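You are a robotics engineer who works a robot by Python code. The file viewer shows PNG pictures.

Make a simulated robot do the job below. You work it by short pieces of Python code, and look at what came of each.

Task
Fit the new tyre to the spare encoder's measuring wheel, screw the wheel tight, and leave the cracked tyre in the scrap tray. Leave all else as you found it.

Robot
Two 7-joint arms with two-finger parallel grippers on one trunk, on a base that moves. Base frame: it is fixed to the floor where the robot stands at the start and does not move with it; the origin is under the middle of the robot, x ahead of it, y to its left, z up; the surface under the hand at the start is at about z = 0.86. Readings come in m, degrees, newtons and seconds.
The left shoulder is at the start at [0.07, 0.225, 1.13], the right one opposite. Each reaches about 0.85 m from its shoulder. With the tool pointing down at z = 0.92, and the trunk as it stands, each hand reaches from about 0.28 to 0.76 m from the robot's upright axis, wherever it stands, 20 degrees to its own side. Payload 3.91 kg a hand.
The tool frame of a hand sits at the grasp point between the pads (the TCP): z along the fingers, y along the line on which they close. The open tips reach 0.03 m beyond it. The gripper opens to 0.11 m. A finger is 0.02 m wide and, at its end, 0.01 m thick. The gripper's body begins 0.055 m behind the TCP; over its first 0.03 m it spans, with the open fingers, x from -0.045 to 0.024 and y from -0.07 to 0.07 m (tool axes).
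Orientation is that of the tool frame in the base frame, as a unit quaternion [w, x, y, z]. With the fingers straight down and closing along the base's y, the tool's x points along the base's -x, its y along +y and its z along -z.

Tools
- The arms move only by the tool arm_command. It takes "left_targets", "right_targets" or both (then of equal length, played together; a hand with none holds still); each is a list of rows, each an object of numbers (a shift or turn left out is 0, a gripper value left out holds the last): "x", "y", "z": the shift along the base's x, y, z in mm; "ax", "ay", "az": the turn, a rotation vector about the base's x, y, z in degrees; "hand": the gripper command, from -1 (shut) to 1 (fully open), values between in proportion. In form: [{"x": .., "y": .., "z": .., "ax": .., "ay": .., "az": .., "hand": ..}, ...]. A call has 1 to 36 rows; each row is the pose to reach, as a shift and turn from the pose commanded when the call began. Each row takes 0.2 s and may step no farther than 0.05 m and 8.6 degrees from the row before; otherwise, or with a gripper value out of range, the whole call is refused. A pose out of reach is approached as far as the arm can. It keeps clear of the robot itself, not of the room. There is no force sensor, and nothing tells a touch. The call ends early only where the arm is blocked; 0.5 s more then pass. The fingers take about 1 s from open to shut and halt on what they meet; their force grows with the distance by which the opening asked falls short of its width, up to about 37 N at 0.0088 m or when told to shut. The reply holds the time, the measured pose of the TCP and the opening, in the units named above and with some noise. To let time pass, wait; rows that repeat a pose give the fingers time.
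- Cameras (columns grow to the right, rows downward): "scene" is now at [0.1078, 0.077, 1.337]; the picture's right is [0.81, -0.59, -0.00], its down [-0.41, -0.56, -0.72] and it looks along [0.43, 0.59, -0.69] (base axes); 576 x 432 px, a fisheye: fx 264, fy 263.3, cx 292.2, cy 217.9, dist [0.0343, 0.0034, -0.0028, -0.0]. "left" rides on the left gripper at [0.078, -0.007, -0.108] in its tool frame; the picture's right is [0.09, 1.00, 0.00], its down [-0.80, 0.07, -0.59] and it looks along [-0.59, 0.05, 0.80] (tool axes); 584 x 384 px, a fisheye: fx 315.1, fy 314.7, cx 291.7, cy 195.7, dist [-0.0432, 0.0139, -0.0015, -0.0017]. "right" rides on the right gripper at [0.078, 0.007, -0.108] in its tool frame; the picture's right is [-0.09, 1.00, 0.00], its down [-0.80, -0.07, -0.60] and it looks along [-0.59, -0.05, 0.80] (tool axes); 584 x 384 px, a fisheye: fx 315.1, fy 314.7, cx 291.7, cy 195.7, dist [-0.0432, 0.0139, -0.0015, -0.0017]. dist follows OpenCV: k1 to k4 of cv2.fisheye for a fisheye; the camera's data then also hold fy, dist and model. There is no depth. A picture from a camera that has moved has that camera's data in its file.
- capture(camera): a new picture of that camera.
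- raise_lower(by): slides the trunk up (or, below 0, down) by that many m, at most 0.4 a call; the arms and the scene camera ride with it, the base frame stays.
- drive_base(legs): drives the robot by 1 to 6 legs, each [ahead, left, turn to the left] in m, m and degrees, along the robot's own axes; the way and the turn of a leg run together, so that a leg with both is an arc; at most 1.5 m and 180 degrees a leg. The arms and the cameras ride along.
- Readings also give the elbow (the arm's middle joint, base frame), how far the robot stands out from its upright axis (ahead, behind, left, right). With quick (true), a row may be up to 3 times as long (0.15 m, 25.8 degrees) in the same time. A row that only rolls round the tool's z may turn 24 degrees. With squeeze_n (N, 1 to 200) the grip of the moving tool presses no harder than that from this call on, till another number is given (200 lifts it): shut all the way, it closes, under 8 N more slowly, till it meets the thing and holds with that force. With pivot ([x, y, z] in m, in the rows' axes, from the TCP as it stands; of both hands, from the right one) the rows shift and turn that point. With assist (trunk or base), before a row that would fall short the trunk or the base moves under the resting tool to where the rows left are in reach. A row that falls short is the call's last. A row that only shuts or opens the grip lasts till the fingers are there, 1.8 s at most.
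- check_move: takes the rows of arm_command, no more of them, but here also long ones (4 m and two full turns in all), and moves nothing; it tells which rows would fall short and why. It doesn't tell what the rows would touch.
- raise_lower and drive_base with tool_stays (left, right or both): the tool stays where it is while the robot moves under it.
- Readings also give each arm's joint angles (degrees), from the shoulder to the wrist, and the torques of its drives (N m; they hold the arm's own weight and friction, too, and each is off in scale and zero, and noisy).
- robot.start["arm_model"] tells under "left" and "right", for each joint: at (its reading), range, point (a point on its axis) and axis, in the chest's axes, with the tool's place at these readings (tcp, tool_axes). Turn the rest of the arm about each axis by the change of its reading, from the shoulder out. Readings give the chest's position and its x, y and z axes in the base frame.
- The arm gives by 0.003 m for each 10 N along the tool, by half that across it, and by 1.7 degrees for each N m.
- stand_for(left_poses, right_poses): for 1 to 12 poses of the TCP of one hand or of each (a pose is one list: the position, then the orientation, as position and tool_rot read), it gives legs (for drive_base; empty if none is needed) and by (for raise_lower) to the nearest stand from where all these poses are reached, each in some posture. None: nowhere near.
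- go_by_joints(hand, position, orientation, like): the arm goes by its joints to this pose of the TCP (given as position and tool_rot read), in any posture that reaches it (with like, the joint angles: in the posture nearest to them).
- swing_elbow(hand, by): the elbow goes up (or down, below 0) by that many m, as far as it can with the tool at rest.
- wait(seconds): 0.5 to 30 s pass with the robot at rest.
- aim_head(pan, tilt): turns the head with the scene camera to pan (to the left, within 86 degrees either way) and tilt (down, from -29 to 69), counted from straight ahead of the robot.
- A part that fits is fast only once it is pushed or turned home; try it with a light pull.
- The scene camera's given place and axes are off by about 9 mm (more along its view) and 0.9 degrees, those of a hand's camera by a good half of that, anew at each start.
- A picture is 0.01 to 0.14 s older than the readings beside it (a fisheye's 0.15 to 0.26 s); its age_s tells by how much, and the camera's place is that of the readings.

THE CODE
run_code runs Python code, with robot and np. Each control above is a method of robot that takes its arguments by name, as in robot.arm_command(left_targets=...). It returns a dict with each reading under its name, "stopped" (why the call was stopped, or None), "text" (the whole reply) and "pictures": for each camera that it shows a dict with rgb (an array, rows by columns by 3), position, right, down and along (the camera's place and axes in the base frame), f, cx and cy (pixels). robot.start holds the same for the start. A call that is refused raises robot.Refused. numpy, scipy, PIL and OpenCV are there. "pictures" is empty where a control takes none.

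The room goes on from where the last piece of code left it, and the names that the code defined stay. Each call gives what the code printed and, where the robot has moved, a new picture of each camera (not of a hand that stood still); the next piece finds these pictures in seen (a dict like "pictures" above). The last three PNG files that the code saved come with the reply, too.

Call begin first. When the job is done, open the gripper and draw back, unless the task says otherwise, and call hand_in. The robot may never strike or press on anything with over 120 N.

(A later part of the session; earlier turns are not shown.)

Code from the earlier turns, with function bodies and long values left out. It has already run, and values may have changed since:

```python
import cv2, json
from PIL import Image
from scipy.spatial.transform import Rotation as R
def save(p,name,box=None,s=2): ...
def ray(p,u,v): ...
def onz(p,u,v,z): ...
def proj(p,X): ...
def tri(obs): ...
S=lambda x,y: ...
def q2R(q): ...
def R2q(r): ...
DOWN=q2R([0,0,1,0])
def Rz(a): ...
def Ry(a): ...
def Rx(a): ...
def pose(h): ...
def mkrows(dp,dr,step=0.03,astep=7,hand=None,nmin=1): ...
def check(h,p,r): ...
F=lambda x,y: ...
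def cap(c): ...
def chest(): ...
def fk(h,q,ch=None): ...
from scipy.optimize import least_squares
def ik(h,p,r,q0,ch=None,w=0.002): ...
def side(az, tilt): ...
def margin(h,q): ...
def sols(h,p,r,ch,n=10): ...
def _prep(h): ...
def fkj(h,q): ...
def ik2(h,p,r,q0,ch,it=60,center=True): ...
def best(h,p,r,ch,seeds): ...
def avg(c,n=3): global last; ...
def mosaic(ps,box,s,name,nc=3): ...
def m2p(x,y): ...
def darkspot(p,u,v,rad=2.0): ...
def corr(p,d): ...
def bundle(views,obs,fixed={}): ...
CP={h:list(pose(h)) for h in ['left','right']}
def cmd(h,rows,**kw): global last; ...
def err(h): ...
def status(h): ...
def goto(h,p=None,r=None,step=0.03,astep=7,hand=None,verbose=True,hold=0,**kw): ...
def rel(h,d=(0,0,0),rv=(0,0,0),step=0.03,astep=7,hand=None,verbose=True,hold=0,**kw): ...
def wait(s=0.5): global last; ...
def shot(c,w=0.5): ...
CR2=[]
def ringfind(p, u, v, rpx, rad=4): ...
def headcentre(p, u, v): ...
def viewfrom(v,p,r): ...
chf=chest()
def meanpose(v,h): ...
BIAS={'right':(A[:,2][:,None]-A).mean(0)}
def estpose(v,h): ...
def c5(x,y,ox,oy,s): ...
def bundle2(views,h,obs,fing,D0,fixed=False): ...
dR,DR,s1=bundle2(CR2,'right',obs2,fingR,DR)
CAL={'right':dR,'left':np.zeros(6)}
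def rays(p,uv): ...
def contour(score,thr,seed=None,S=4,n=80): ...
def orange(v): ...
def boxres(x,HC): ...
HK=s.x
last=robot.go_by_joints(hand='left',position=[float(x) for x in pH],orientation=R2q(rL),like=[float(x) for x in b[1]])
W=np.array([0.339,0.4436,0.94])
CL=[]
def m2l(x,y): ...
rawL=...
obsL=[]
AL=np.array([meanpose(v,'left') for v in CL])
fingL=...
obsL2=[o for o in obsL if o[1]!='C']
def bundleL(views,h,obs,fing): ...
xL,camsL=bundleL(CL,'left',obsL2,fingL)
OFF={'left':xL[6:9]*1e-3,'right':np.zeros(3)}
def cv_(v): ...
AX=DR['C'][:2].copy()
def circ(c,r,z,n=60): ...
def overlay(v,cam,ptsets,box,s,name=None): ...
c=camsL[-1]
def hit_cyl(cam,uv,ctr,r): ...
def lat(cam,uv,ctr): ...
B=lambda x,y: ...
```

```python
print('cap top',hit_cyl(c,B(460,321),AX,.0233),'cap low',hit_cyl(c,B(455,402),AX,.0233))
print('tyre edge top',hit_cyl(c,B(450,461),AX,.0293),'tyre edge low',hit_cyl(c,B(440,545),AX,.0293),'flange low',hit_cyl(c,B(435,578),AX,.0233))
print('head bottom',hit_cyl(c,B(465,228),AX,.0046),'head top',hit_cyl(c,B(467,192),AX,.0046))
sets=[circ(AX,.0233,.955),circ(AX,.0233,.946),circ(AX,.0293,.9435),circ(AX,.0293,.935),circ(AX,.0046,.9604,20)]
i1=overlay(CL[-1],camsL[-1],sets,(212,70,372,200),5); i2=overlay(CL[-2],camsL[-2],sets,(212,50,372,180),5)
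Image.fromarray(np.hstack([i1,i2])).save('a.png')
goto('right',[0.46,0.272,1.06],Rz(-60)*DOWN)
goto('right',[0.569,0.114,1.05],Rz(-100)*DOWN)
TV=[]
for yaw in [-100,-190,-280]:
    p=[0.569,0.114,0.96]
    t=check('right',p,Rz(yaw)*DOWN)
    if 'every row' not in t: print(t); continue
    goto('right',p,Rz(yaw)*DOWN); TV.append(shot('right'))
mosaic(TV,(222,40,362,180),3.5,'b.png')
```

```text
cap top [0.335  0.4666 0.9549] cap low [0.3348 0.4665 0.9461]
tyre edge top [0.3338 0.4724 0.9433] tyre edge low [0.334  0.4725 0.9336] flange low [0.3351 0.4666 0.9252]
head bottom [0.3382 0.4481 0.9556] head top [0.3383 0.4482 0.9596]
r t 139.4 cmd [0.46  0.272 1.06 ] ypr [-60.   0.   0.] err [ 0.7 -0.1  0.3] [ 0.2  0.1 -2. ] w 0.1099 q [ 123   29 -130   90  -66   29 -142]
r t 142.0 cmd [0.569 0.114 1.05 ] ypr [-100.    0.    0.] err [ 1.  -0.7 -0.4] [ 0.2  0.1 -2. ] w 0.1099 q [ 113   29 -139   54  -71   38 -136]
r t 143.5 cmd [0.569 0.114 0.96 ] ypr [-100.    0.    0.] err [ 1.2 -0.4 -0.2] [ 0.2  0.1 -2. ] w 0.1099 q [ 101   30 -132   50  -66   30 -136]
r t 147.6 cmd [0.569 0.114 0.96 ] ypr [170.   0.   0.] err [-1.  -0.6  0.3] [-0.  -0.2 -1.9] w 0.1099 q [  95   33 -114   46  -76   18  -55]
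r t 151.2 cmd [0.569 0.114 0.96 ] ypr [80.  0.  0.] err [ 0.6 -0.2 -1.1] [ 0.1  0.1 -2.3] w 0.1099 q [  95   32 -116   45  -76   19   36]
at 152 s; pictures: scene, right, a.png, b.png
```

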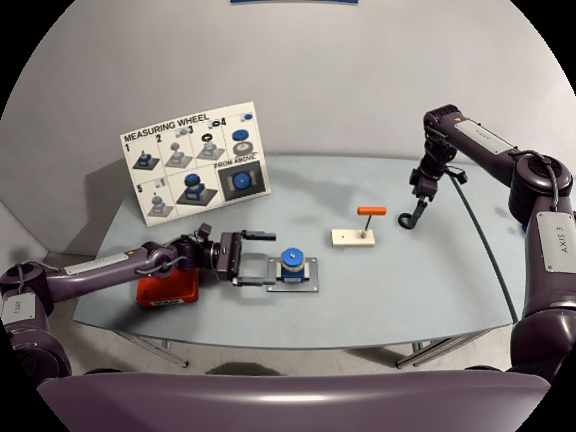

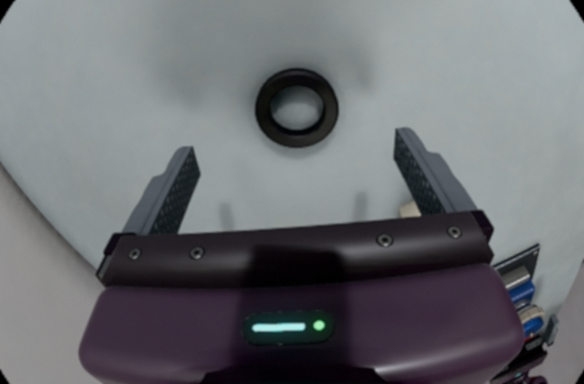

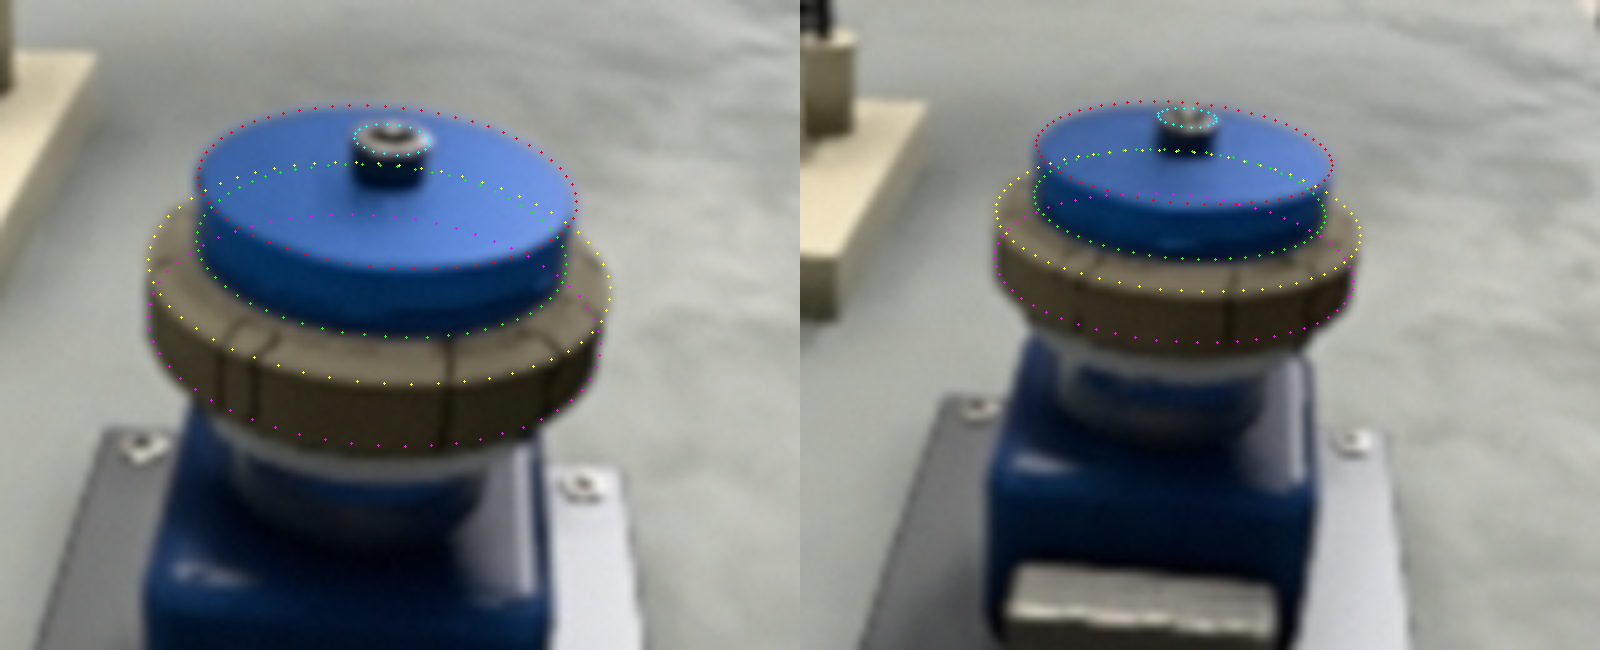

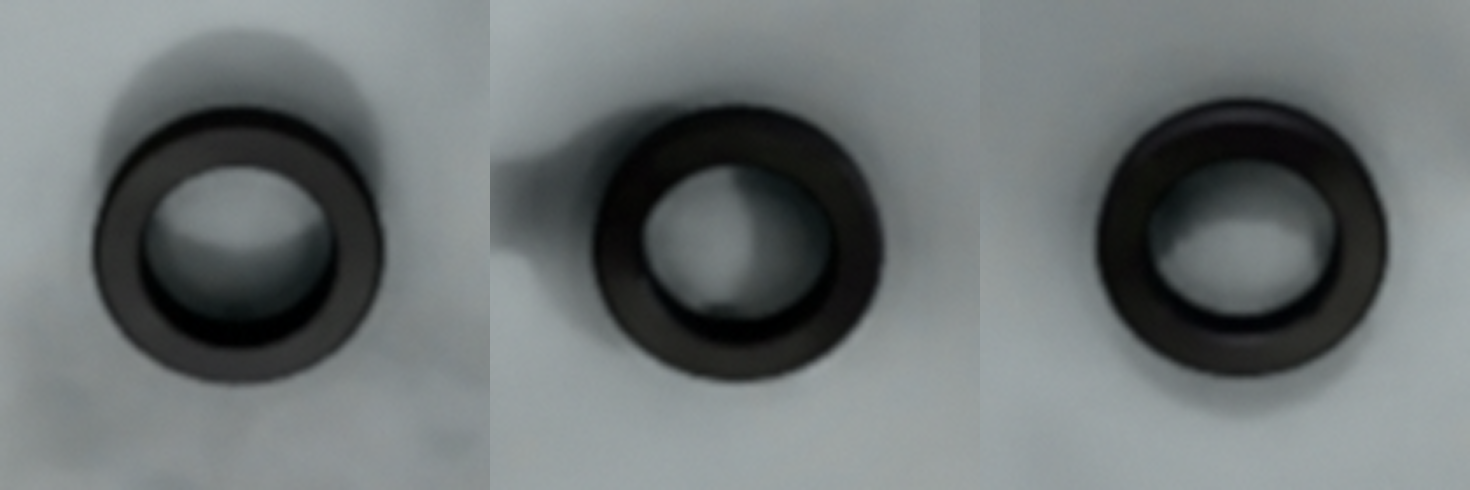

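```python
def resync(h,views):
    a=np.array([np.array(meanpose(v,h))+BIAS[h] for v in views])
    dp=(a[:,[0,1,3]].mean(1)-a[:,2]).mean(0)
    dr=R.concatenate([v[h+'_r']*v[h+'_cr'].inv() for v in views]).mean()
    return dp,dr
dp,dr=resync('right',TV); print(dp*1e3,dr.as_rotvec(degrees=True))
dr=Rz(-2.25)
CP['right']=[CP['right'][0]+dp,dr*CP['right'][1]]
for v in TV: v['right_cp']=v['right_cp']+dp; v['right_cr']=dr*v['right_cr']
def cylres(c,rad,z0,z1,o,d):
    # signed distance of rays from the outline of an upright cylinder
    zs=np.linspace(z0,z1,31); t=(zs[None]-o[2])/d[:,2:3]
    X=o[:2]+d[:,None,:2]*t[...,None]
    return (np.linalg.norm(X-c,axis=2).min(1)-rad)*1e3
TC=[rays(cv_(v),contour(-v['rgbf'].mean(2),-58,seed=(292,110))) for v in TV]
s=least_squares(lambda x:np.concatenate([cylres(x[:2]*1e-3,x[2]*1e-3,x[3]*1e-3,x[4]*1e-3,o,d) for o,d in TC]),[569,114,29,862,872],loss='soft_l1',f_scale=.3)
print('tyre',s.x,np.std(s.fun)); TY=s.x
def shaftline(v,cam,v0,v1,u0,u1,hw=5):
    g=v['rgbf'].mean(2);pts=[]
    for vv in range(v0,v1+1):
        uc=u0+(u1-u0)*(vv-v0)/(v1-v0); a=int(round(uc-hw));b=int(round(uc+hw))+1
        row=g[vv,a:b]; w=np.clip(min(row[0],row[-1])-row-5,0,None)
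        if w.sum()>20: pts.append(((w@np.arange(a,b))/w.sum(),vv))
    return np.array(pts)
pts=shaftline(CL[-1],camsL[-1],26,62,206,208)
o,d=rays(camsL[-1],pts); X=o+d*((0.2624-o[1])/d[:,1:2]); print(np.polyfit(X[:,2]-0.909,X[:,0],1),X[[0,-1]])
pts=shaftline(CL[0],camsL[0],88,113,212,214,4)
o,d=rays(camsL[0],pts); X=o+d*((0.2624-o[1])/d[:,1:2]); print(np.polyfit(X[:,2]-0.909,X[:,0],1),X[[0,-1]])
save(CL[-1],'a.png',(160,0,260,140),7)
```

```text
[0.7224 0.1965 0.7502] [ 0.1629  0.0017 -2.0438]
tyre [567.7941 114.8896  29.16   863.2639 872.5697] 1.2169343545404423
[0.0337 0.4769] [[0.4787 0.2624 0.9643]
 [0.4756 0.2624 0.9158]]
[-0.0079  0.4783] [[0.4785 0.2624 0.9486]
 [0.4778 0.2624 0.9165]]
at 152 s; pictures: a.png
```

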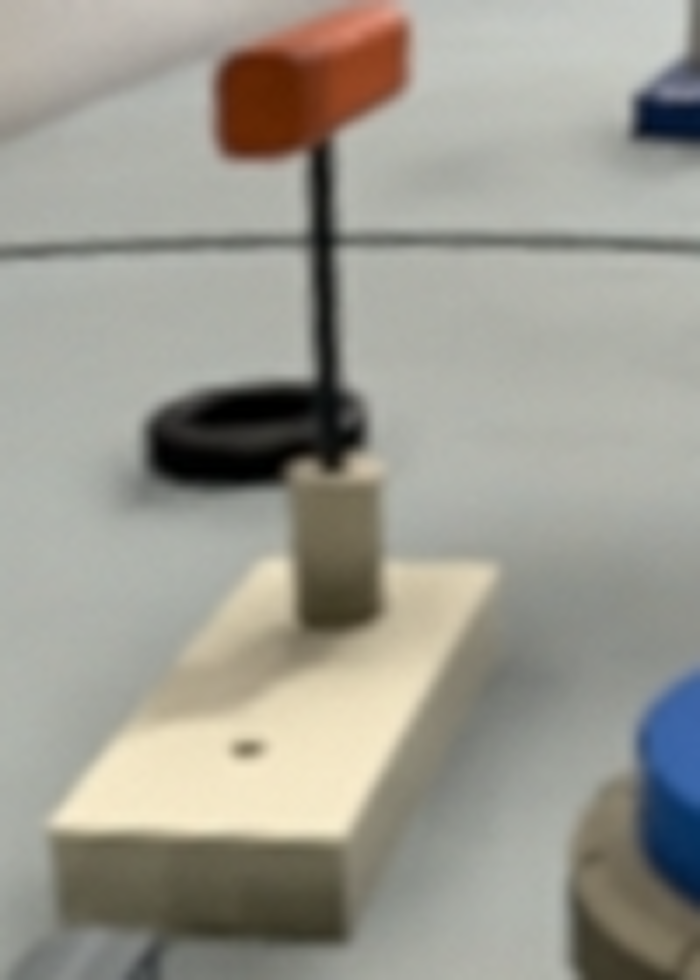

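```python
goto('right',[0.53,0.18,1.06],Rz(-230)*DOWN)
rK=Rz(8.4)*Ry(1.3)*Rz(-180)*DOWN
HKc=HK[:3]*1e-3
pK=HKc-rK.apply([0,0,0.015])
goto('right',pK-rK.apply([0,0,0.05]),rK)
goto('right',pK,rK,step=0.015)
v=shot('right'); vl=shot('left',0)
def toolcam(h):
    v0=CR2[0] if h=='right' else CL[0]
    return corr(viewfrom(v0,np.zeros(3),R.identity()),CAL[h])
TC_={h:toolcam(h) for h in ['left','right']}
def boxpts(c,hs,n=12):
    out=[]
    for ax in range(3):
        o=[i for i in range(3) if i!=ax]
        for s1 in (-1,1):
            for s2 in (-1,1):
                for t in np.linspace(-1,1,n if ax!=1 else 3*n):
                    p=np.zeros(3);p[ax]=t*hs[ax];p[o[0]]=s1*hs[o[0]];p[o[1]]=s2*hs[o[1]];out.append(c+p)
    return np.array(out)
axis_pts=np.array([[0,0,z] for z in np.arange(0.03,0.14,0.005)])
overlay(v,TC_['right'],[boxpts(np.array([0,0,.015]),[.0074,.037,.0095]),axis_pts],(172,50,412,240),5,'a.png');
```

```text
r t 153.7 cmd [0.53 0.18 1.06] ypr [130.   0.   0.] err [-1.7 -1.2  0.4] [-0.3 -0.1 -0.2] w 0.1099 q [ 115   33 -126   70  -76   27    2]
r t 156.1 cmd [0.4807 0.2627 1.0512] ypr [-171.6   -1.3    0. ] err [-2.3  0.3 -1. ] [-0.  -0.   0.3] w 0.1099 q [ 119   28 -128   83  -70   28  -38]
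r t 157.4 cmd [0.4796 0.2625 1.0012] ypr [-171.6   -1.3    0. ] err [-1.5 -0.  -1.5] [-0.  -0.   0.1] w 0.1099 q [ 112   29 -127   83  -67   23  -37]
at 158 s; pictures: scene, right, a.png
```

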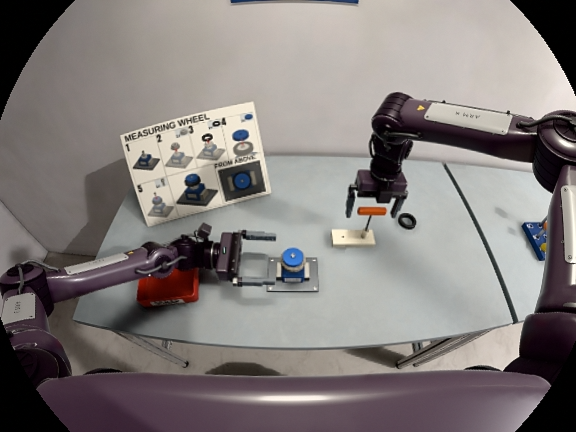

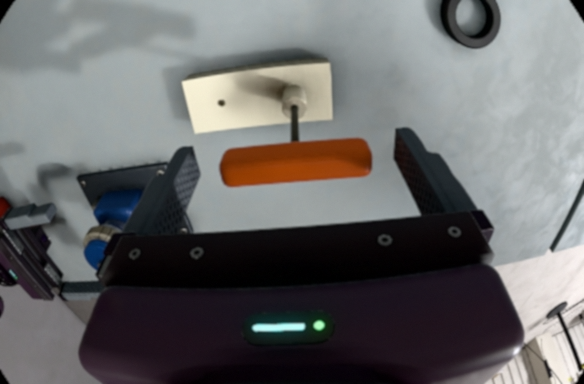

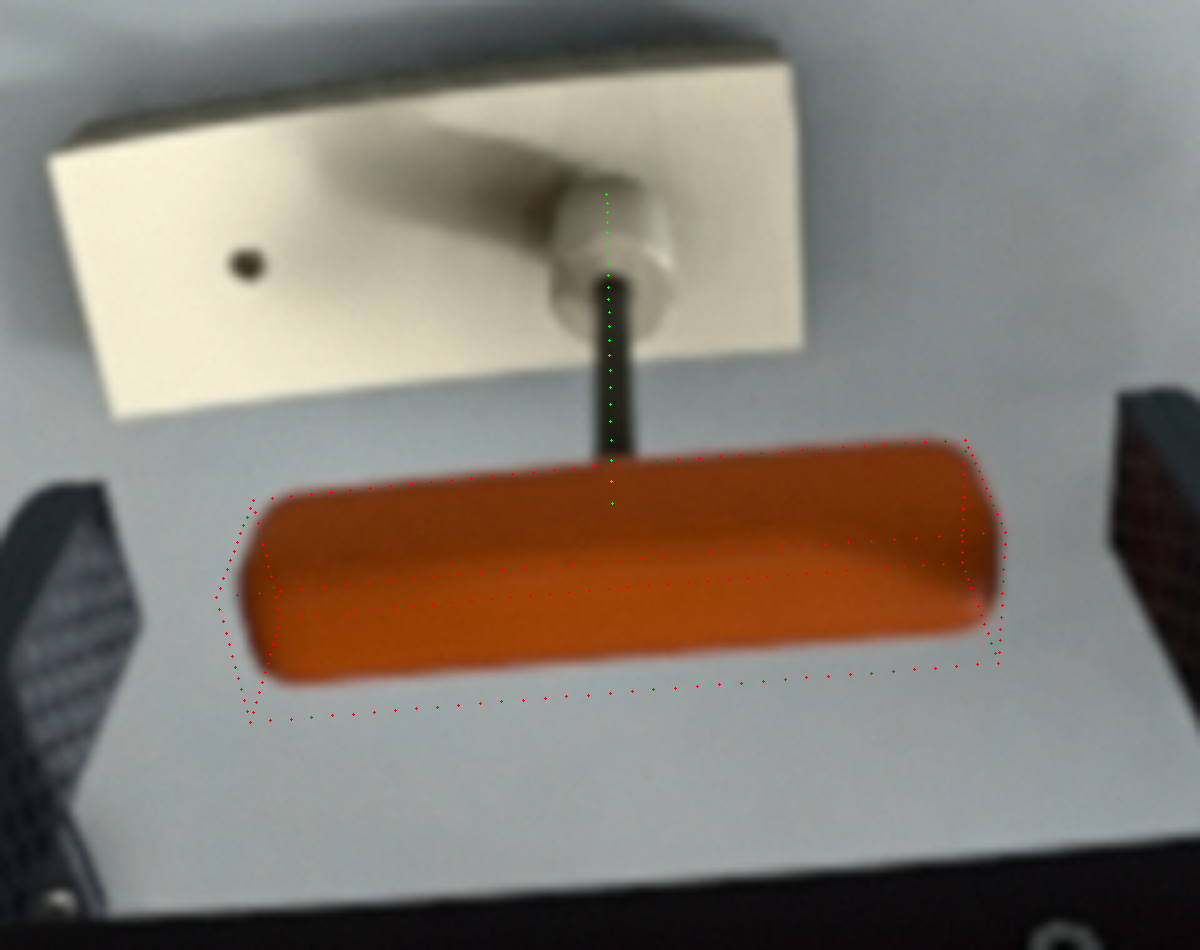

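```python
def handle_in_tool(v,z=None):
    hc=[rays(TC_['right'],contour(orange(v),15))]
    def res(y):
        zz=y[3] if z is None else z
        return boxres(np.array([y[0],y[1],zz,y[2],HK[4],HK[5],HK[6],HK[7],0]),hc)
    s=least_squares(res,[0.5,0.5,0.5,15],loss='soft_l1',f_scale=.4); return s.x,np.std(s.fun)
print(handle_in_tool(v),handle_in_tool(v,15))
x,_=handle_in_tool(v,15)
d=rK.apply([x[0]*1e-3,x[1]*1e-3,0]); print(d)
rel('right',d)
v=shot('right'); print(handle_in_tool(v,15))
```

```text
(array([ 1.3702,  0.6462,  0.0147, 15.898 ]), np.float64(0.16736287644285497)) (array([ 1.8934,  0.6791,  0.01  , 15.    ]), np.float64(0.1937227271974557))
[ 0.002  -0.0004 -0.    ]
r t 159.2 cmd [0.4815 0.2621 1.0012] ypr [-171.6   -1.3    0. ] err [-0.3 -0.4  0.3] [ 0.1 -0.   0.2] w 0.1099 q [ 112   28 -128   82  -67   24  -38]
(array([-0.8011, -1.5735,  0.0924, 15.    ]), np.float64(0.17805121034666993))
at 160 s; pictures: scene
```

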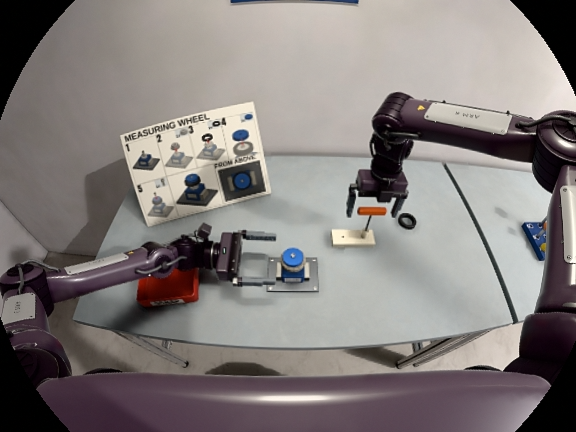

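```python
for d in [(0,0,0),(0,0,0),(0,-0.5,0),(0,-0.5,0),(0,-0.5,0),(0,-0.5,0),(0,0.5,0),(0,0.5,0),(0.5,0,0),(0.5,0,0),(-0.5,0,0),(-0.5,0,0),(-0.5,0,0),(0,0,0)]:
    rel('right',rK.apply(np.array(d)*1e-3),verbose=False)
    v=shot('right'); x=handle_in_tool(v,15)[0]
    print(d,'handle',x[:3].round(2),'cmd',rK.inv().apply(CP['right'][0]-pK).round(4)*1e3,'meas',rK.inv().apply(v['right_p']-pK).round(4)*1e3,'fk',(rK.inv().apply(fk('right',v['right_q'],chf)[0]+BIAS['right'][3]-pK)*1e3).round(1),last['chest position'])
```

```text
(0, 0, 0) handle [-0.95 -1.52  0.12] cmd [ 1.9  0.7 -0. ] meas [0.8 1.7 1.7] fk [ 0.4  0.9 -0.7] [-0.1003, 0.3767, 1.2687]
(0, 0, 0) handle [-0.95 -1.52  0.11] cmd [ 1.9  0.7 -0. ] meas [0.7 1.6 1.7] fk [ 0.4  0.9 -0.7] [-0.1003, 0.3767, 1.2687]
(0, -0.5, 0) handle [-1.79 -0.66  0.07] cmd [ 1.9  0.2 -0. ] meas [1.3 2.1 0.4] fk [ 0.7  0.1 -0.3] [-0.1003, 0.3767, 1.2687]
(0, -0.5, 0) handle [-1.57 -0.31  0.07] cmd [ 1.9 -0.3 -0. ] meas [-0.2  0.2  1.8] fk [ 0.4 -1.   0.3] [-0.1003, 0.3767, 1.2687]
(0, -0.5, 0) handle [-1.68  0.13  0.1 ] cmd [ 1.9 -0.8 -0. ] meas [ 0.1 -0.3  1.4] fk [ 0.7 -1.   0.1] [-0.1003, 0.3767, 1.2687]
(0, -0.5, 0) handle [-1.68  0.11  0.08] cmd [ 1.9 -1.3 -0. ] meas [ 0.1 -0.3  1.4] fk [ 0.7 -1.   0.1] [-0.1003, 0.3767, 1.2687]
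(0, 0.5, 0) handle [-1.68  0.11  0.08] cmd [ 1.9 -0.8 -0. ] meas [ 0.1 -0.2  1.4] fk [ 0.7 -1.   0.1] [-0.1003, 0.3767, 1.2687]
(0, 0.5, 0) handle [-1.83 -0.45  0.06] cmd [ 1.9 -0.3 -0. ] meas [ 1.6 -0.2  1.2] fk [ 0.9 -1.2 -0.7] [-0.1003, 0.3767, 1.2687]
(0.5, 0, 0) handle [-1.82 -0.45  0.08] cmd [ 2.4 -0.3 -0. ] meas [ 1.5 -0.3  1.2] fk [ 0.4 -1.2  0.1] [-0.1003, 0.3767, 1.2687]
(0.5, 0, 0) handle [-1.82 -0.41  0.09] cmd [ 2.9 -0.3 -0. ] meas [ 1.5 -0.4  1.2] fk [ 0.4 -1.2  0.1] [-0.1003, 0.3767, 1.2687]
(-0.5, 0, 0) handle [-1.82 -0.43  0.07] cmd [ 2.4 -0.3 -0. ] meas [ 1.6 -0.2  1.2] fk [ 0.4 -1.2  0.1] [-0.1003, 0.3767, 1.2687]
(-0.5, 0, 0) handle [-1.82 -0.41  0.07] cmd [ 1.9 -0.3 -0. ] meas [ 1.5 -0.4  1.2] fk [ 0.4 -1.2  0.1] [-0.1003, 0.3767, 1.2687]
(-0.5, 0, 0) handle [-0.04 -0.07  0.06] cmd [ 1.4 -0.3  0. ] meas [-0.  -0.4  0.1] fk [-0.6 -1.2 -0.9] [-0.1003, 0.3768, 1.2687]
(0, 0, 0) handle [0.01 0.02 0.04] cmd [ 1.4 -0.3  0. ] meas [-0.1 -0.4  0.1] fk [-0.6 -1.8 -0.9] [-0.1003, 0.3767, 1.2687]
at 172 s; pictures: scene
```

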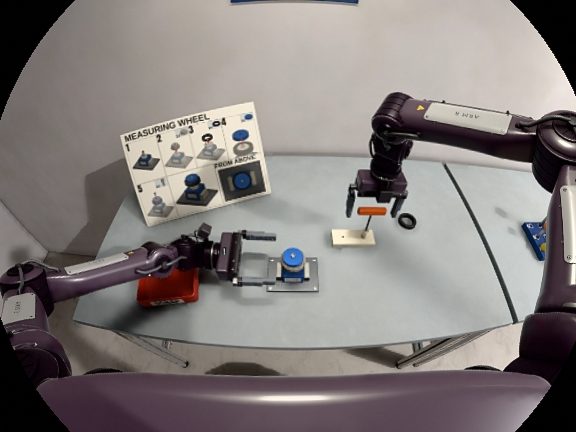

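```python
def gw(w): return float(np.clip(w/0.11*2-1,-1,1))
def grip(h,w,n=1,**kw):
    cmd(h,[{'hand':gw(w)}]*n,**kw)
grip('right',0.079); print(last['right_gripper_width'])
grip('right',0.070); print(last['right_gripper_width'])
grip('right',0.0); status('right')
v=shot('right'); print(handle_in_tool(v))
KEYPICK=(CP['right'][0].copy(),CP['right'][1]); vKeyIn=v
rel('right',rK.apply([0,0,-0.012]),step=0.004)
v1=shot('right'); print(handle_in_tool(v1))
rel('right',rK.apply([0,0,-0.048]),step=0.008)
v2=shot('right'); print(handle_in_tool(v2)); vl=shot('left',0)
mosaic([v,v1,v2],(202,50,392,200),2.6,'a.png')
save(vl,'b.png',(160,0,260,140),6)
```

```text
0.0789
0.0754
r t 174.3 cmd [0.4809 0.263  1.0012] ypr [-171.6   -1.3    0. ] err [-1.5 -1.7 -0.9] [-0.1  0.1  0.2] w 0.0752 q [ 112   28 -128   82  -67   24  -38]
(array([ 0.9173,  0.7023,  0.1056, 12.1902]), np.float64(0.3728971809259678))
r t 176.1 cmd [0.4812 0.2631 1.0132] ypr [-171.6   -1.3    0. ] err [-2.1  0.4  0.6] [ 0.  -0.3  0.1] w 0.0752 q [ 114   29 -127   83  -68   24  -38]
(array([ 0.4295,  0.349 , -0.0031, 12.9562]), np.float64(0.4245778716833971))
r t 178.4 cmd [0.4822 0.2632 1.0612] ypr [-171.6   -1.3    0. ] err [-1.1 -1.  -1.3] [ 0.  -0.3  0.1] w 0.0752 q [ 118   28 -126   82  -73   28  -40]
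(array([-0.4275, -0.1998, -0.0611, 14.3634]), np.float64(0.3206363407701542))
at 179 s; pictures: scene, right, a.png, b.png
```

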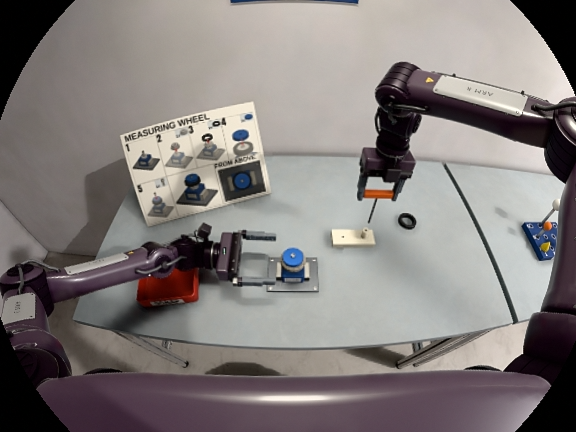

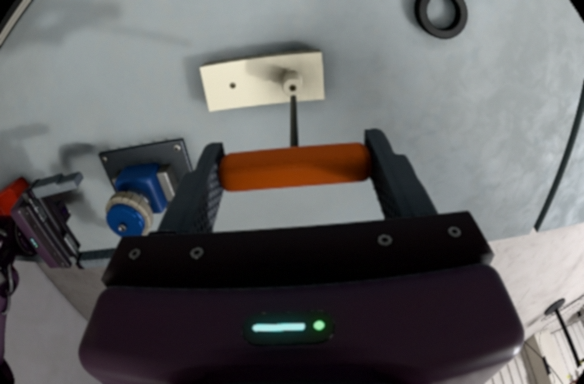

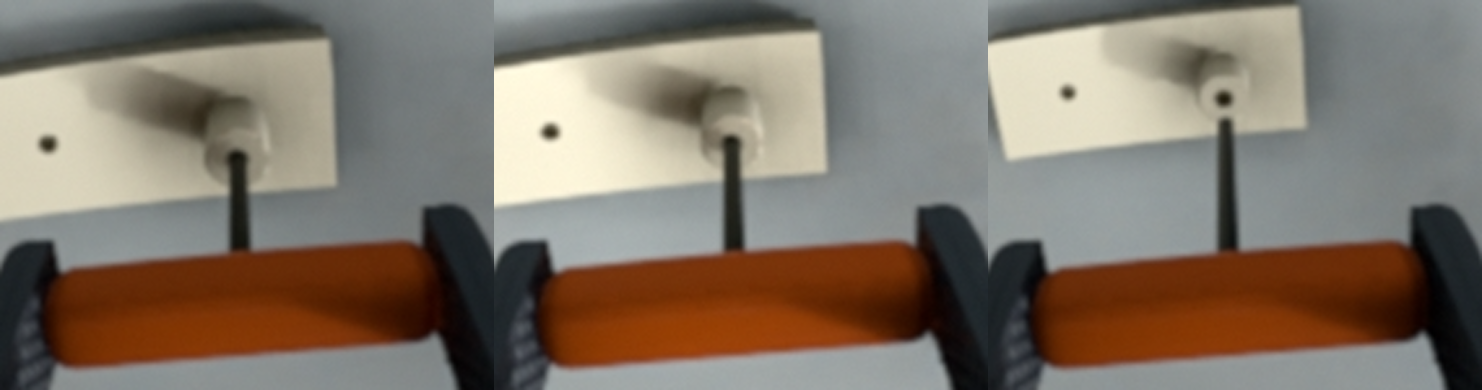

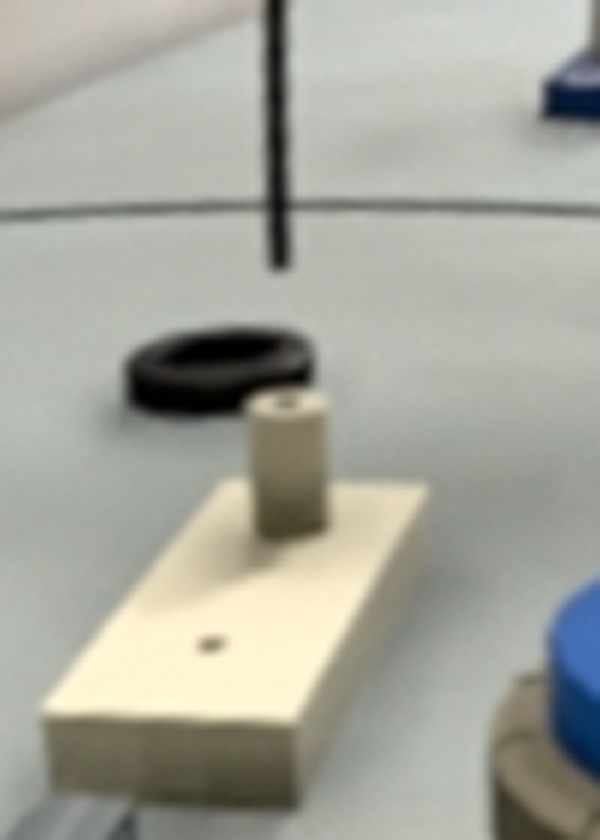

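```python
tipuv=c5(1225-988,118,202,50,2.6)
X,e=tri([(cv_(v2),*tipuv),(cv_(vl),*c5(279,268,160,0,6))]); p,r=estpose(v2,'right'); print(X,e,r.inv().apply(X-p))
TIP=r.inv().apply(X-p)
rL=side(-80,3)
pHold=np.array([AX[0],AX[1],0.9385])-OFF['left']-rL.apply([0,0,0.005])
goto('left',pHold-rL.apply([0,0,0.04]),rL,step=0.02)
goto('left',pHold,rL,step=0.015)
vl=shot('left')
def tyre_sets(z0=0.9335,z1=0.9435): return [circ(AX,.0233,.955),circ(AX,.0233,.946),circ(AX,.0293,z1),circ(AX,.0293,z0),circ(AX,.0046,.9602,20)]
overlay(vl,cv_(vl),tyre_sets(),(172,70,412,240),5,'a.png');
```

```text
[0.479  0.2624 0.9405] [0.81, 0.81] [-0.0004  0.0002  0.121 ]
l t 179.6 cmd [0.3301 0.4882 0.9398] ypr [100.  87.  -0.] err [-0.3 -1.9 -0.4] [0.  0.3 0.1] w 0.11 q [  51   52  -92   92   -1   47 -131]
l t 180.7 cmd [0.337  0.4489 0.9377] ypr [100.  87.   0.] err [-0.7 -1.4 -0.5] [0.1 0.3 0.1] w 0.11 q [  51   47  -92   92   -1   42 -131]
at 181 s; pictures: scene, left, a.png
```

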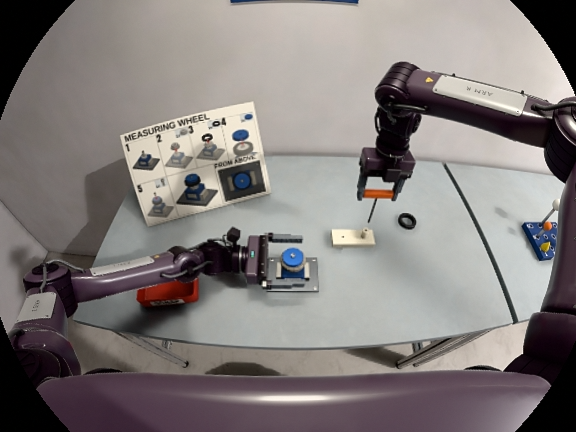

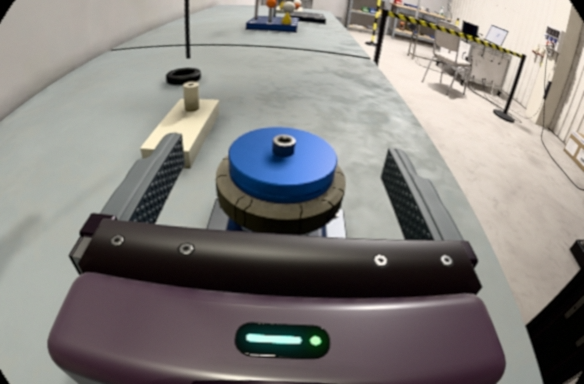

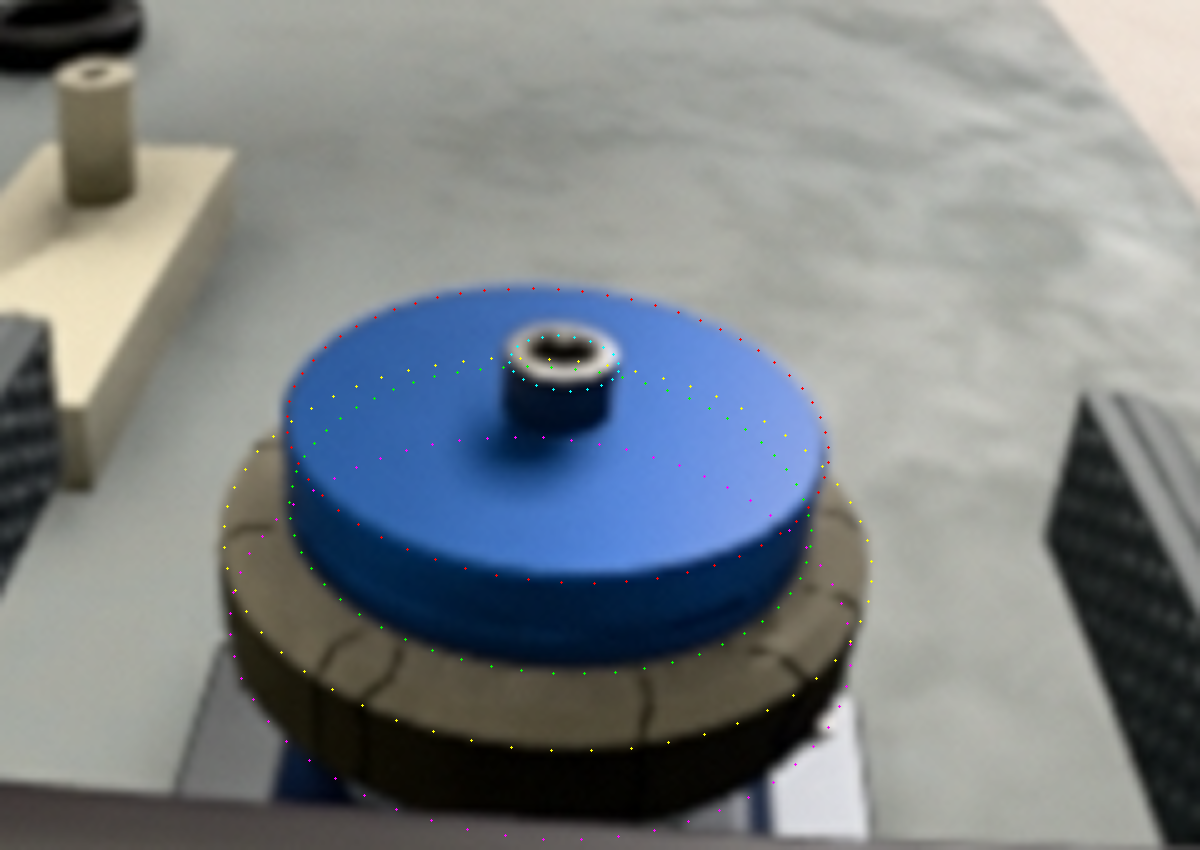

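```python
grip('left',0.066); grip('left',0.0); status('left')
ZS=0.961
def keypose(yaw,h,off=(0,0)):
    r=Rz(yaw)*DOWN
    return np.array([AX[0]+off[0],AX[1]+off[1],ZS+h])-r.apply(TIP),r
rel('right',(0,0,0.06))
p,r=keypose(-171.6,0.04); print(check('right',p,r))
goto('right',p,r)
goto('right',*keypose(-180,0.01))
v=shot('right'); vl=shot('left',0)
def two(v,vl,name='a.png'):
    a=cv2.resize(v['rgb'][55:135,253:333],None,fx=9,fy=9,interpolation=cv2.INTER_CUBIC)
    b=cv2.resize(vl['rgb'][95:175,244:324],None,fx=9,fy=9,interpolation=cv2.INTER_CUBIC)
    im=np.hstack([a,b])
    if name: Image.fromarray(im).save(name)
    return im
two(v,vl);
```

```text
l t 183.2 cmd [0.337  0.4489 0.9377] ypr [100.  87.   0.] err [-0.7 -1.8 -0.7] [-0.   0.1 -0. ] w 0.0587 q [  51   47  -92   92   -1   42 -131]
r t 184.0 cmd [0.4822 0.2632 1.1212] ypr [-171.6   -1.3    0. ] err [-1.5 -1.4 -2.1] [ 0.  -0.3  0.1] w 0.0752 q [ 125   27 -127   81  -77   34  -42]
every row is in reach
r t 186.2 cmd [0.3393 0.4438 1.122 ] ypr [-171.6    0.     0. ] err [ 0.3 -2.6 -0.8] [0.2 0.  0.2] w 0.0752 q [ 128   11 -114   99  -69   34   -3]
r t 186.9 cmd [0.3393 0.4438 1.092 ] ypr [-180.    0.    0.] err [-0.8 -1.5 -1.7] [ 0.1 -0.2  0.3] w 0.0752 q [ 124   11 -114  100  -68   30    6]
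at 187 s; pictures: scene, right, left, a.png
```

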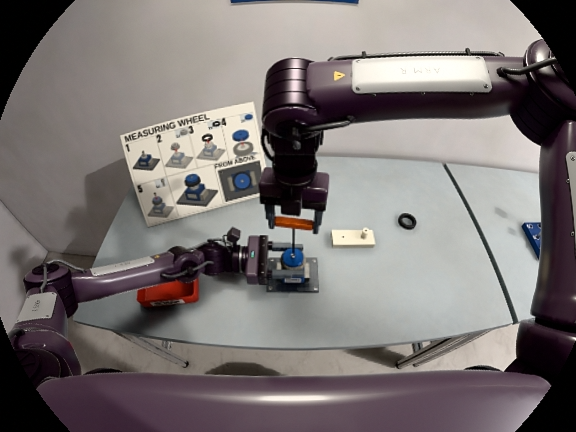

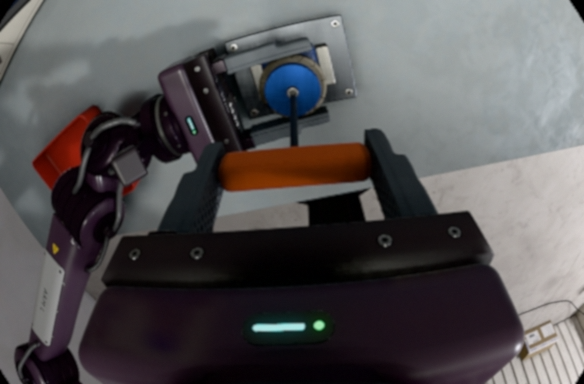

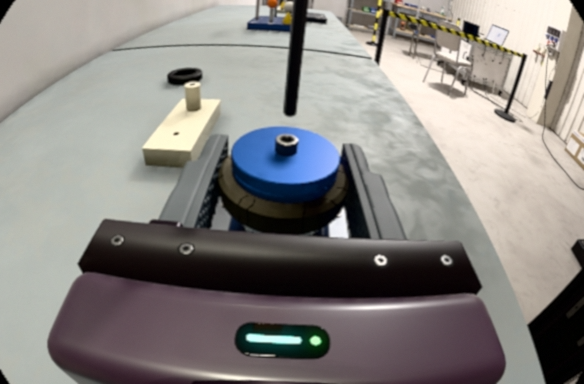

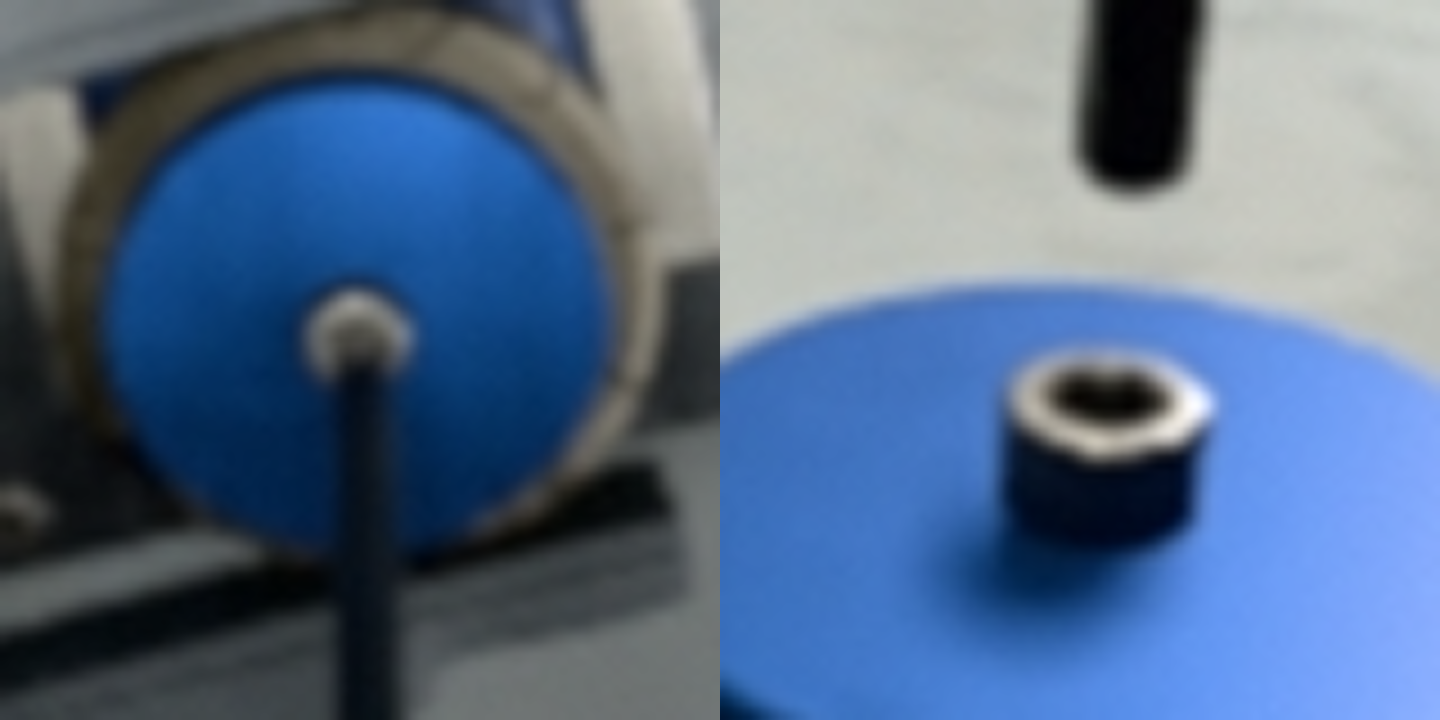

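```python
from scipy.ndimage import map_coordinates, gaussian_filter
from scipy.spatial import ConvexHull
def blue(v):
    f=v['rgbf']; return gaussian_filter(f[...,2]-f[...,0],0.6)
def shiftcam(cam,t):
    q=dict(cam);q['position']=cam['position']+np.asarray(t);return q
def sil(cam,ctr,rad,z0,z1,n=90):
    P3=np.vstack([circ(ctr,rad,z0,n),circ(ctr,rad,z1,n)]); uv=proj(cam,P3); h=ConvexHull(uv).vertices
    P3=P3[h];uv=uv[h]; t=np.roll(uv,-1,0)-np.roll(uv,1,0); nn=np.stack([t[:,1],-t[:,0]],1); nn/=np.linalg.norm(nn,axis=1)[:,None]
    if np.sum(nn*(uv-uv.mean(0)))<0: nn=-nn
    return P3,uv,nn
def edges(img,uv,nn,w=4,minc=6):
    s=np.arange(-w,w+.01,.25); X=uv[:,None]+nn[:,None]*s[None,:,None]
    pr=map_coordinates(img,[X[...,1],X[...,0]],order=3,mode='nearest')
    g=-np.gradient(pr,s,axis=1); k=g[:,1:-1].argmax(1)+1; i=np.arange(len(uv))
    a,b,c=g[i,k-1],g[i,k],g[i,k+1]; off=s[k]+0.25*0.5*(a-c)/np.minimum(a-2*b+c,-1e-6)
    ok=(b>minc)&(np.abs(off)<w-0.4)
    return uv+nn*off[:,None],ok
CAPR=0.0234; CAPZ=[0.946,0.955]
def capfit(v,cam,fixz=None,ctr=None,zz=None,rad=None,img=None,minc=5,mask=None):
    img=blue(v) if img is None else img; t=np.zeros(3); ctr=AX if ctr is None else ctr; zz=CAPZ if zz is None else zz; rad=CAPR if rad is None else rad
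    if fixz is not None: t[2]=fixz
    for w in (7,3,2):
        P3,uv,nn=sil(shiftcam(cam,t),ctr,rad,*zz); m,ok=edges(img,uv,nn,w,minc)
        if mask is not None: ok&=mask(uv)
        P3,m,nn=P3[ok],m[ok],nn[ok]
        def res(x): return np.r_[np.sum((proj(shiftcam(cam,x*1e-3),P3)-m)*nn,1),x/15,0 if fixz is None else (x[2]-fixz*1e3)*30]
        s=least_squares(res,t*1e3,loss='cauchy',f_scale=0.3); t=s.x*1e-3
    return t,(P3,m,nn),np.median(np.abs(s.fun[:-4]))
def keytip_left(v,cam,X0):
    # centre line of the key above the tip, and the tip's lower end
    g=gaussian_filter(v['rgbf'].max(2),0.5); zs=np.arange(0.004,0.03,0.0008)
    uv=proj(cam,X0+np.outer(zs,[0,0,1])); nn=np.tile([1.,0],(len(uv),1))
    wpx=0.0027/np.linalg.norm(X0-cam['position'])*315
    a,oa=edges(-g,uv+nn*wpx,nn,6,10); b,ob=edges(-g,uv-nn*wpx,-nn,6,10); ok=oa&ob&(uv[:,1]>35)
    c=(a+b)[ok]/2; k=np.polyfit(c[:,1],c[:,0],1); wd=np.median((a-b)[ok,0])
    e0=proj(cam,X0)[0]; e0[1]+=3; e0[0]=np.polyval(k,e0[1]); n=np.array([k[0],1.]);n/=np.linalg.norm(n)
    e,ok=edges(-g,e0[None]+np.array([[-1.,0],[0,0],[1,0]]),np.tile(n,(3,1)),9,8)
    vv=e[:,1].mean(); return np.array([np.polyval(k,vv),vv]),k,wd
def both(w=0.5):
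    v=shot('right',w); return v,shot('left',0)
KC=[]
for yaw in [-180,-225,-270,-315,-340,-290,-245,-200,-150,-105,-60,-15]:
    goto('right',*keypose(yaw,0.012),astep=8.5,verbose=False); v,vl=both(); KC.append((yaw,v,vl))
    cl=cv_(vl); t,_,q=capfit(vl,cl); cl=shiftcam(cl,t)
    p,r=estpose(v,'right'); tip=p+r.apply(TIP)
    e,k,wd=keytip_left(vl,cl,tip)
    tr,_,q2=capfit(v,cv_(v))
    print(yaw,'L',(t*1e3).round(2),round(q,2),'tip',e.round(2),round(k[0],4),round(wd,1),'pred',proj(cl,tip)[0].round(2),'R',(tr*1e3).round(2),round(q2,2),last['right_joint angles'][6])
mosaic([k[2] for k in KC],(259,80,319,165),4,'a.png',6)
```

```text
-180 L [0.34 1.42 0.3 ] 0.09 tip [289.37 111.01] -0.1004 13.3 pred [288.61 114.07] R [ 1.59 -0.68  3.8 ] 0.31 6.3
-225 L [0.33 1.18 0.14] 0.1 tip [289.95 111.51] -0.092 13.2 pred [290.06 114.18] R [ 0.45 -1.27  2.13] 0.36 49.4
-270 L [0.49 1.51 0.06] 0.12 tip [290.08 112.52] -0.0921 12.2 pred [292.1  114.54] R [ 0.36 -1.53  2.48] 0.15 94.5
-315 L [0.53 1.59 0.14] 0.1 tip [290.25 111.12] -0.0928 12.2 pred [291.85 114.96] R [-0.24 -1.42  1.71] 0.12 139.6
-340 L [0.43 1.48 0.26] 0.1 tip [289.71 110.77] -0.0911 12.7 pred [293.37 114.86] R [ 0.6  -1.    1.14] 0.23 163.8
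-290 L [0.52 1.55 0.14] 0.09 tip [288.51 111.  ] -0.0924 13.1 pred [291.28 114.98] R [ 0.32 -0.92  2.83] 0.11 116.6
-245 L [0.52 1.37 0.07] 0.11 tip [288.32 112.98] -0.0926 12.8 pred [290.78 114.49] R [ 1.15 -1.47  3.19] 0.31 74.8
-200 L [0.54 1.39 0.1 ] 0.11 tip [289.37 111.23] -0.0937 11.7 pred [290.13 113.34] R [ 1.83 -0.69  3.78] 0.31 34.2
-150 L [0.53 1.69 0.23] 0.11 tip [289.54 112.5 ] -0.0903 12.3 pred [289.75 115.06] R [2.1  0.47 3.7 ] 0.29 -11.4
-105 L [0.54 1.62 0.2 ] 0.09 tip [290.57 110.96] -0.093 13.1 pred [291.34 113.75] R [1.68 1.96 7.18] 0.34 -56.2
-60 L [0.38 1.28 0.23] 0.12 tip [288.81 111.3 ] -0.0903 13.1 pred [289.93 115.44] R [-0.2   1.36  5.32] 0.26 -101.8
-15 L [0.5  1.3  0.21] 0.11 tip [289.49 112.32] -0.089 12.2 pred [291.18 114.99] R [-0.15 -0.37  1.78] 0.27 -145.3
at 211 s; pictures: scene, right, a.png
```

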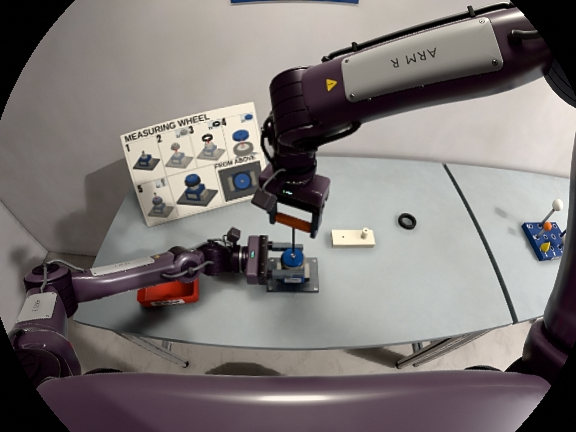

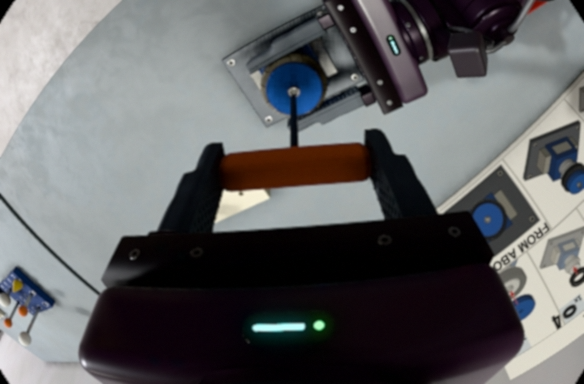

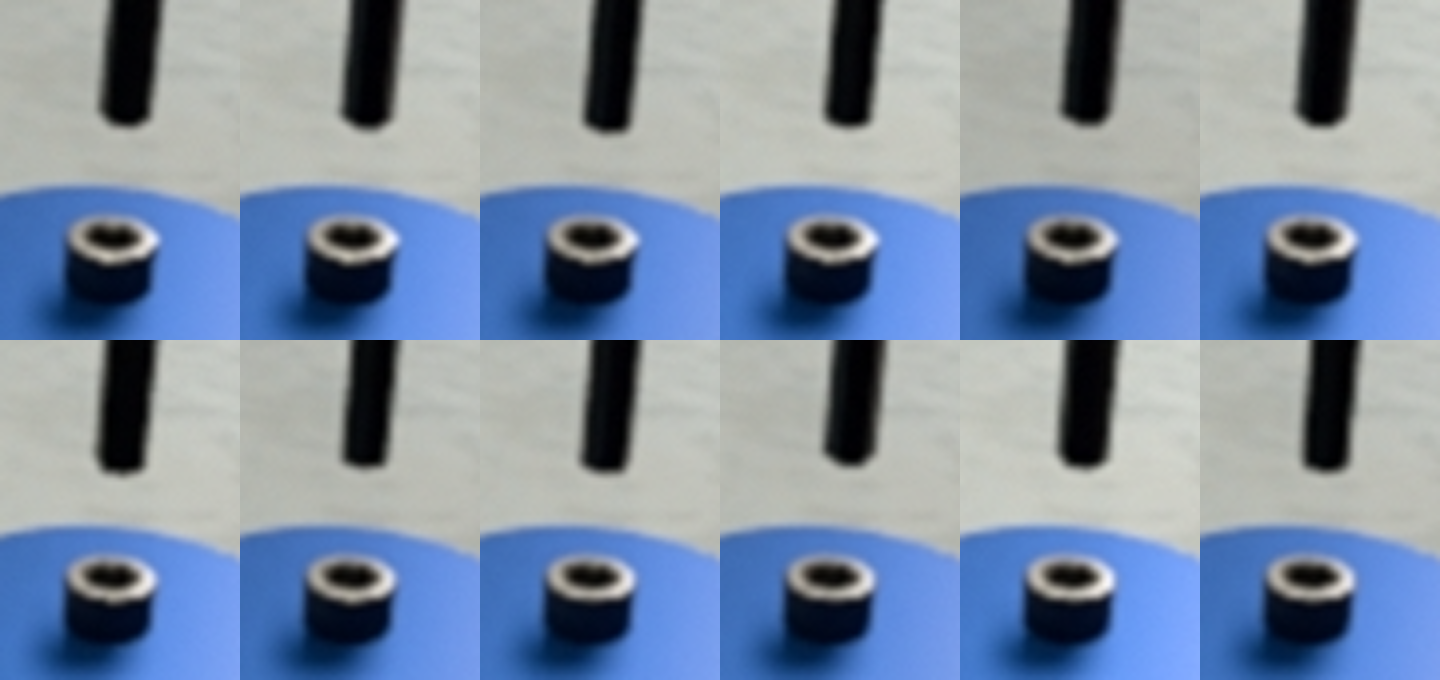

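```python
def rectify(v,cam,z,half=0.007,n=140,ctr=None):
    ctr=AX if ctr is None else ctr
    s=np.linspace(-half,half,n); X,Y=np.meshgrid(s,-s)   # x right, y up
    uv=proj(cam,np.stack([ctr[0]+X.ravel(),ctr[1]+Y.ravel(),np.full(n*n,z)],1))
    return np.stack([map_coordinates(v['rgbf'][...,k],[uv[:,1],uv[:,0]],order=3) for k in range(3)],1).reshape(n,n,3)
def fitcam(v):
    c=cv_(v); t,_,q=capfit(v,c); return shiftcam(c,t)
ts=[rectify(v,fitcam(v),0.961) for v in CR2 if v['right_cp'][2]<1.05]+[rectify(v,fitcam(v),0.961) for v in CL[1:6]]
tl=np.mean([rectify(k[2],fitcam(k[2]),0.961) for k in KC],0)
m=np.mean(ts,0)
u8=lambda a:np.clip(a,0,255).astype(np.uint8)
mosaic([u8(t) for t in ts]+[u8(m*1.5),u8(tl)],(0,0,140,140),1.8,'a.png',6)
def hexphase(im):
    g=im[...,0]; out=[]
    for rr in [2.2,2.6,3.0,3.4]:
        a=np.radians(np.arange(0,360,3)); pr=map_coordinates(g,[69.5-rr*10*np.sin(a),69.5+rr*10*np.cos(a)],order=1)
        c=np.mean(pr*np.exp(-6j*a)); out.append((round(abs(c),1),round((np.degrees(-np.angle(-c))/6)%60)))
    return out
for t in ts+[m,tl]: print(hexphase(t))
```

```text
[(np.float64(0.5), 19), (np.float64(0.7), 19), (np.float64(0.7), 20), (np.float64(0.6), 24)]
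[(np.float64(0.6), 59), (np.float64(0.8), 56), (np.float64(0.9), 54), (np.float64(0.8), 53)]
[(np.float64(0.4), 26), (np.float64(0.7), 28), (np.float64(0.9), 32), (np.float64(1.2), 35)]
[(np.float64(0.6), 33), (np.float64(0.8), 33), (np.float64(1.0), 32), (np.float64(1.0), 32)]
[(np.float64(0.2), 27), (np.float64(0.3), 25), (np.float64(0.6), 21), (np.float64(0.8), 18)]
[(np.float64(0.4), 17), (np.float64(0.4), 19), (np.float64(0.3), 22), (np.float64(0.2), 29)]
[(np.float64(0.6), 2), (np.float64(1.1), 3), (np.float64(1.5), 4), (np.float64(1.6), 6)]
[(np.float64(0.5), 59), (np.float64(0.6), 53), (np.float64(1.0), 48), (np.float64(1.2), 48)]
[(np.float64(0.4), 12), (np.float64(0.6), 14), (np.float64(0.7), 17), (np.float64(0.5), 17)]
[(np.float64(0.7), 39), (np.float64(1.1), 41), (np.float64(1.3), 42), (np.float64(1.3), 42)]
[(np.float64(0.1), 43), (np.float64(0.5), 35), (np.float64(1.2), 35), (np.float64(2.2), 35)]
[(np.float64(1.5), 45), (np.float64(2.4), 44), (np.float64(3.0), 44), (np.float64(3.0), 44)]
[(np.float64(0.6), 49), (np.float64(0.5), 50), (np.float64(0.3), 59), (np.float64(0.7), 8)]
[(np.float64(0.4), 19), (np.float64(0.7), 23), (np.float64(1.2), 24), (np.float64(1.7), 24)]
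[(np.float64(0.5), 4), (np.float64(1.2), 59), (np.float64(2.1), 55), (np.float64(2.6), 53)]
[(np.float64(1.0), 13), (np.float64(1.7), 13), (np.float64(1.8), 12), (np.float64(1.3), 12)]
[(np.float64(0.1), 2), (np.float64(0.1), 48), (np.float64(0.2), 43), (np.float64(0.3), 41)]
[(np.float64(1.7), 17), (np.float64(1.6), 18), (np.float64(0.7), 15), (np.float64(0.8), 55)]
at 211 s; pictures: a.png
```

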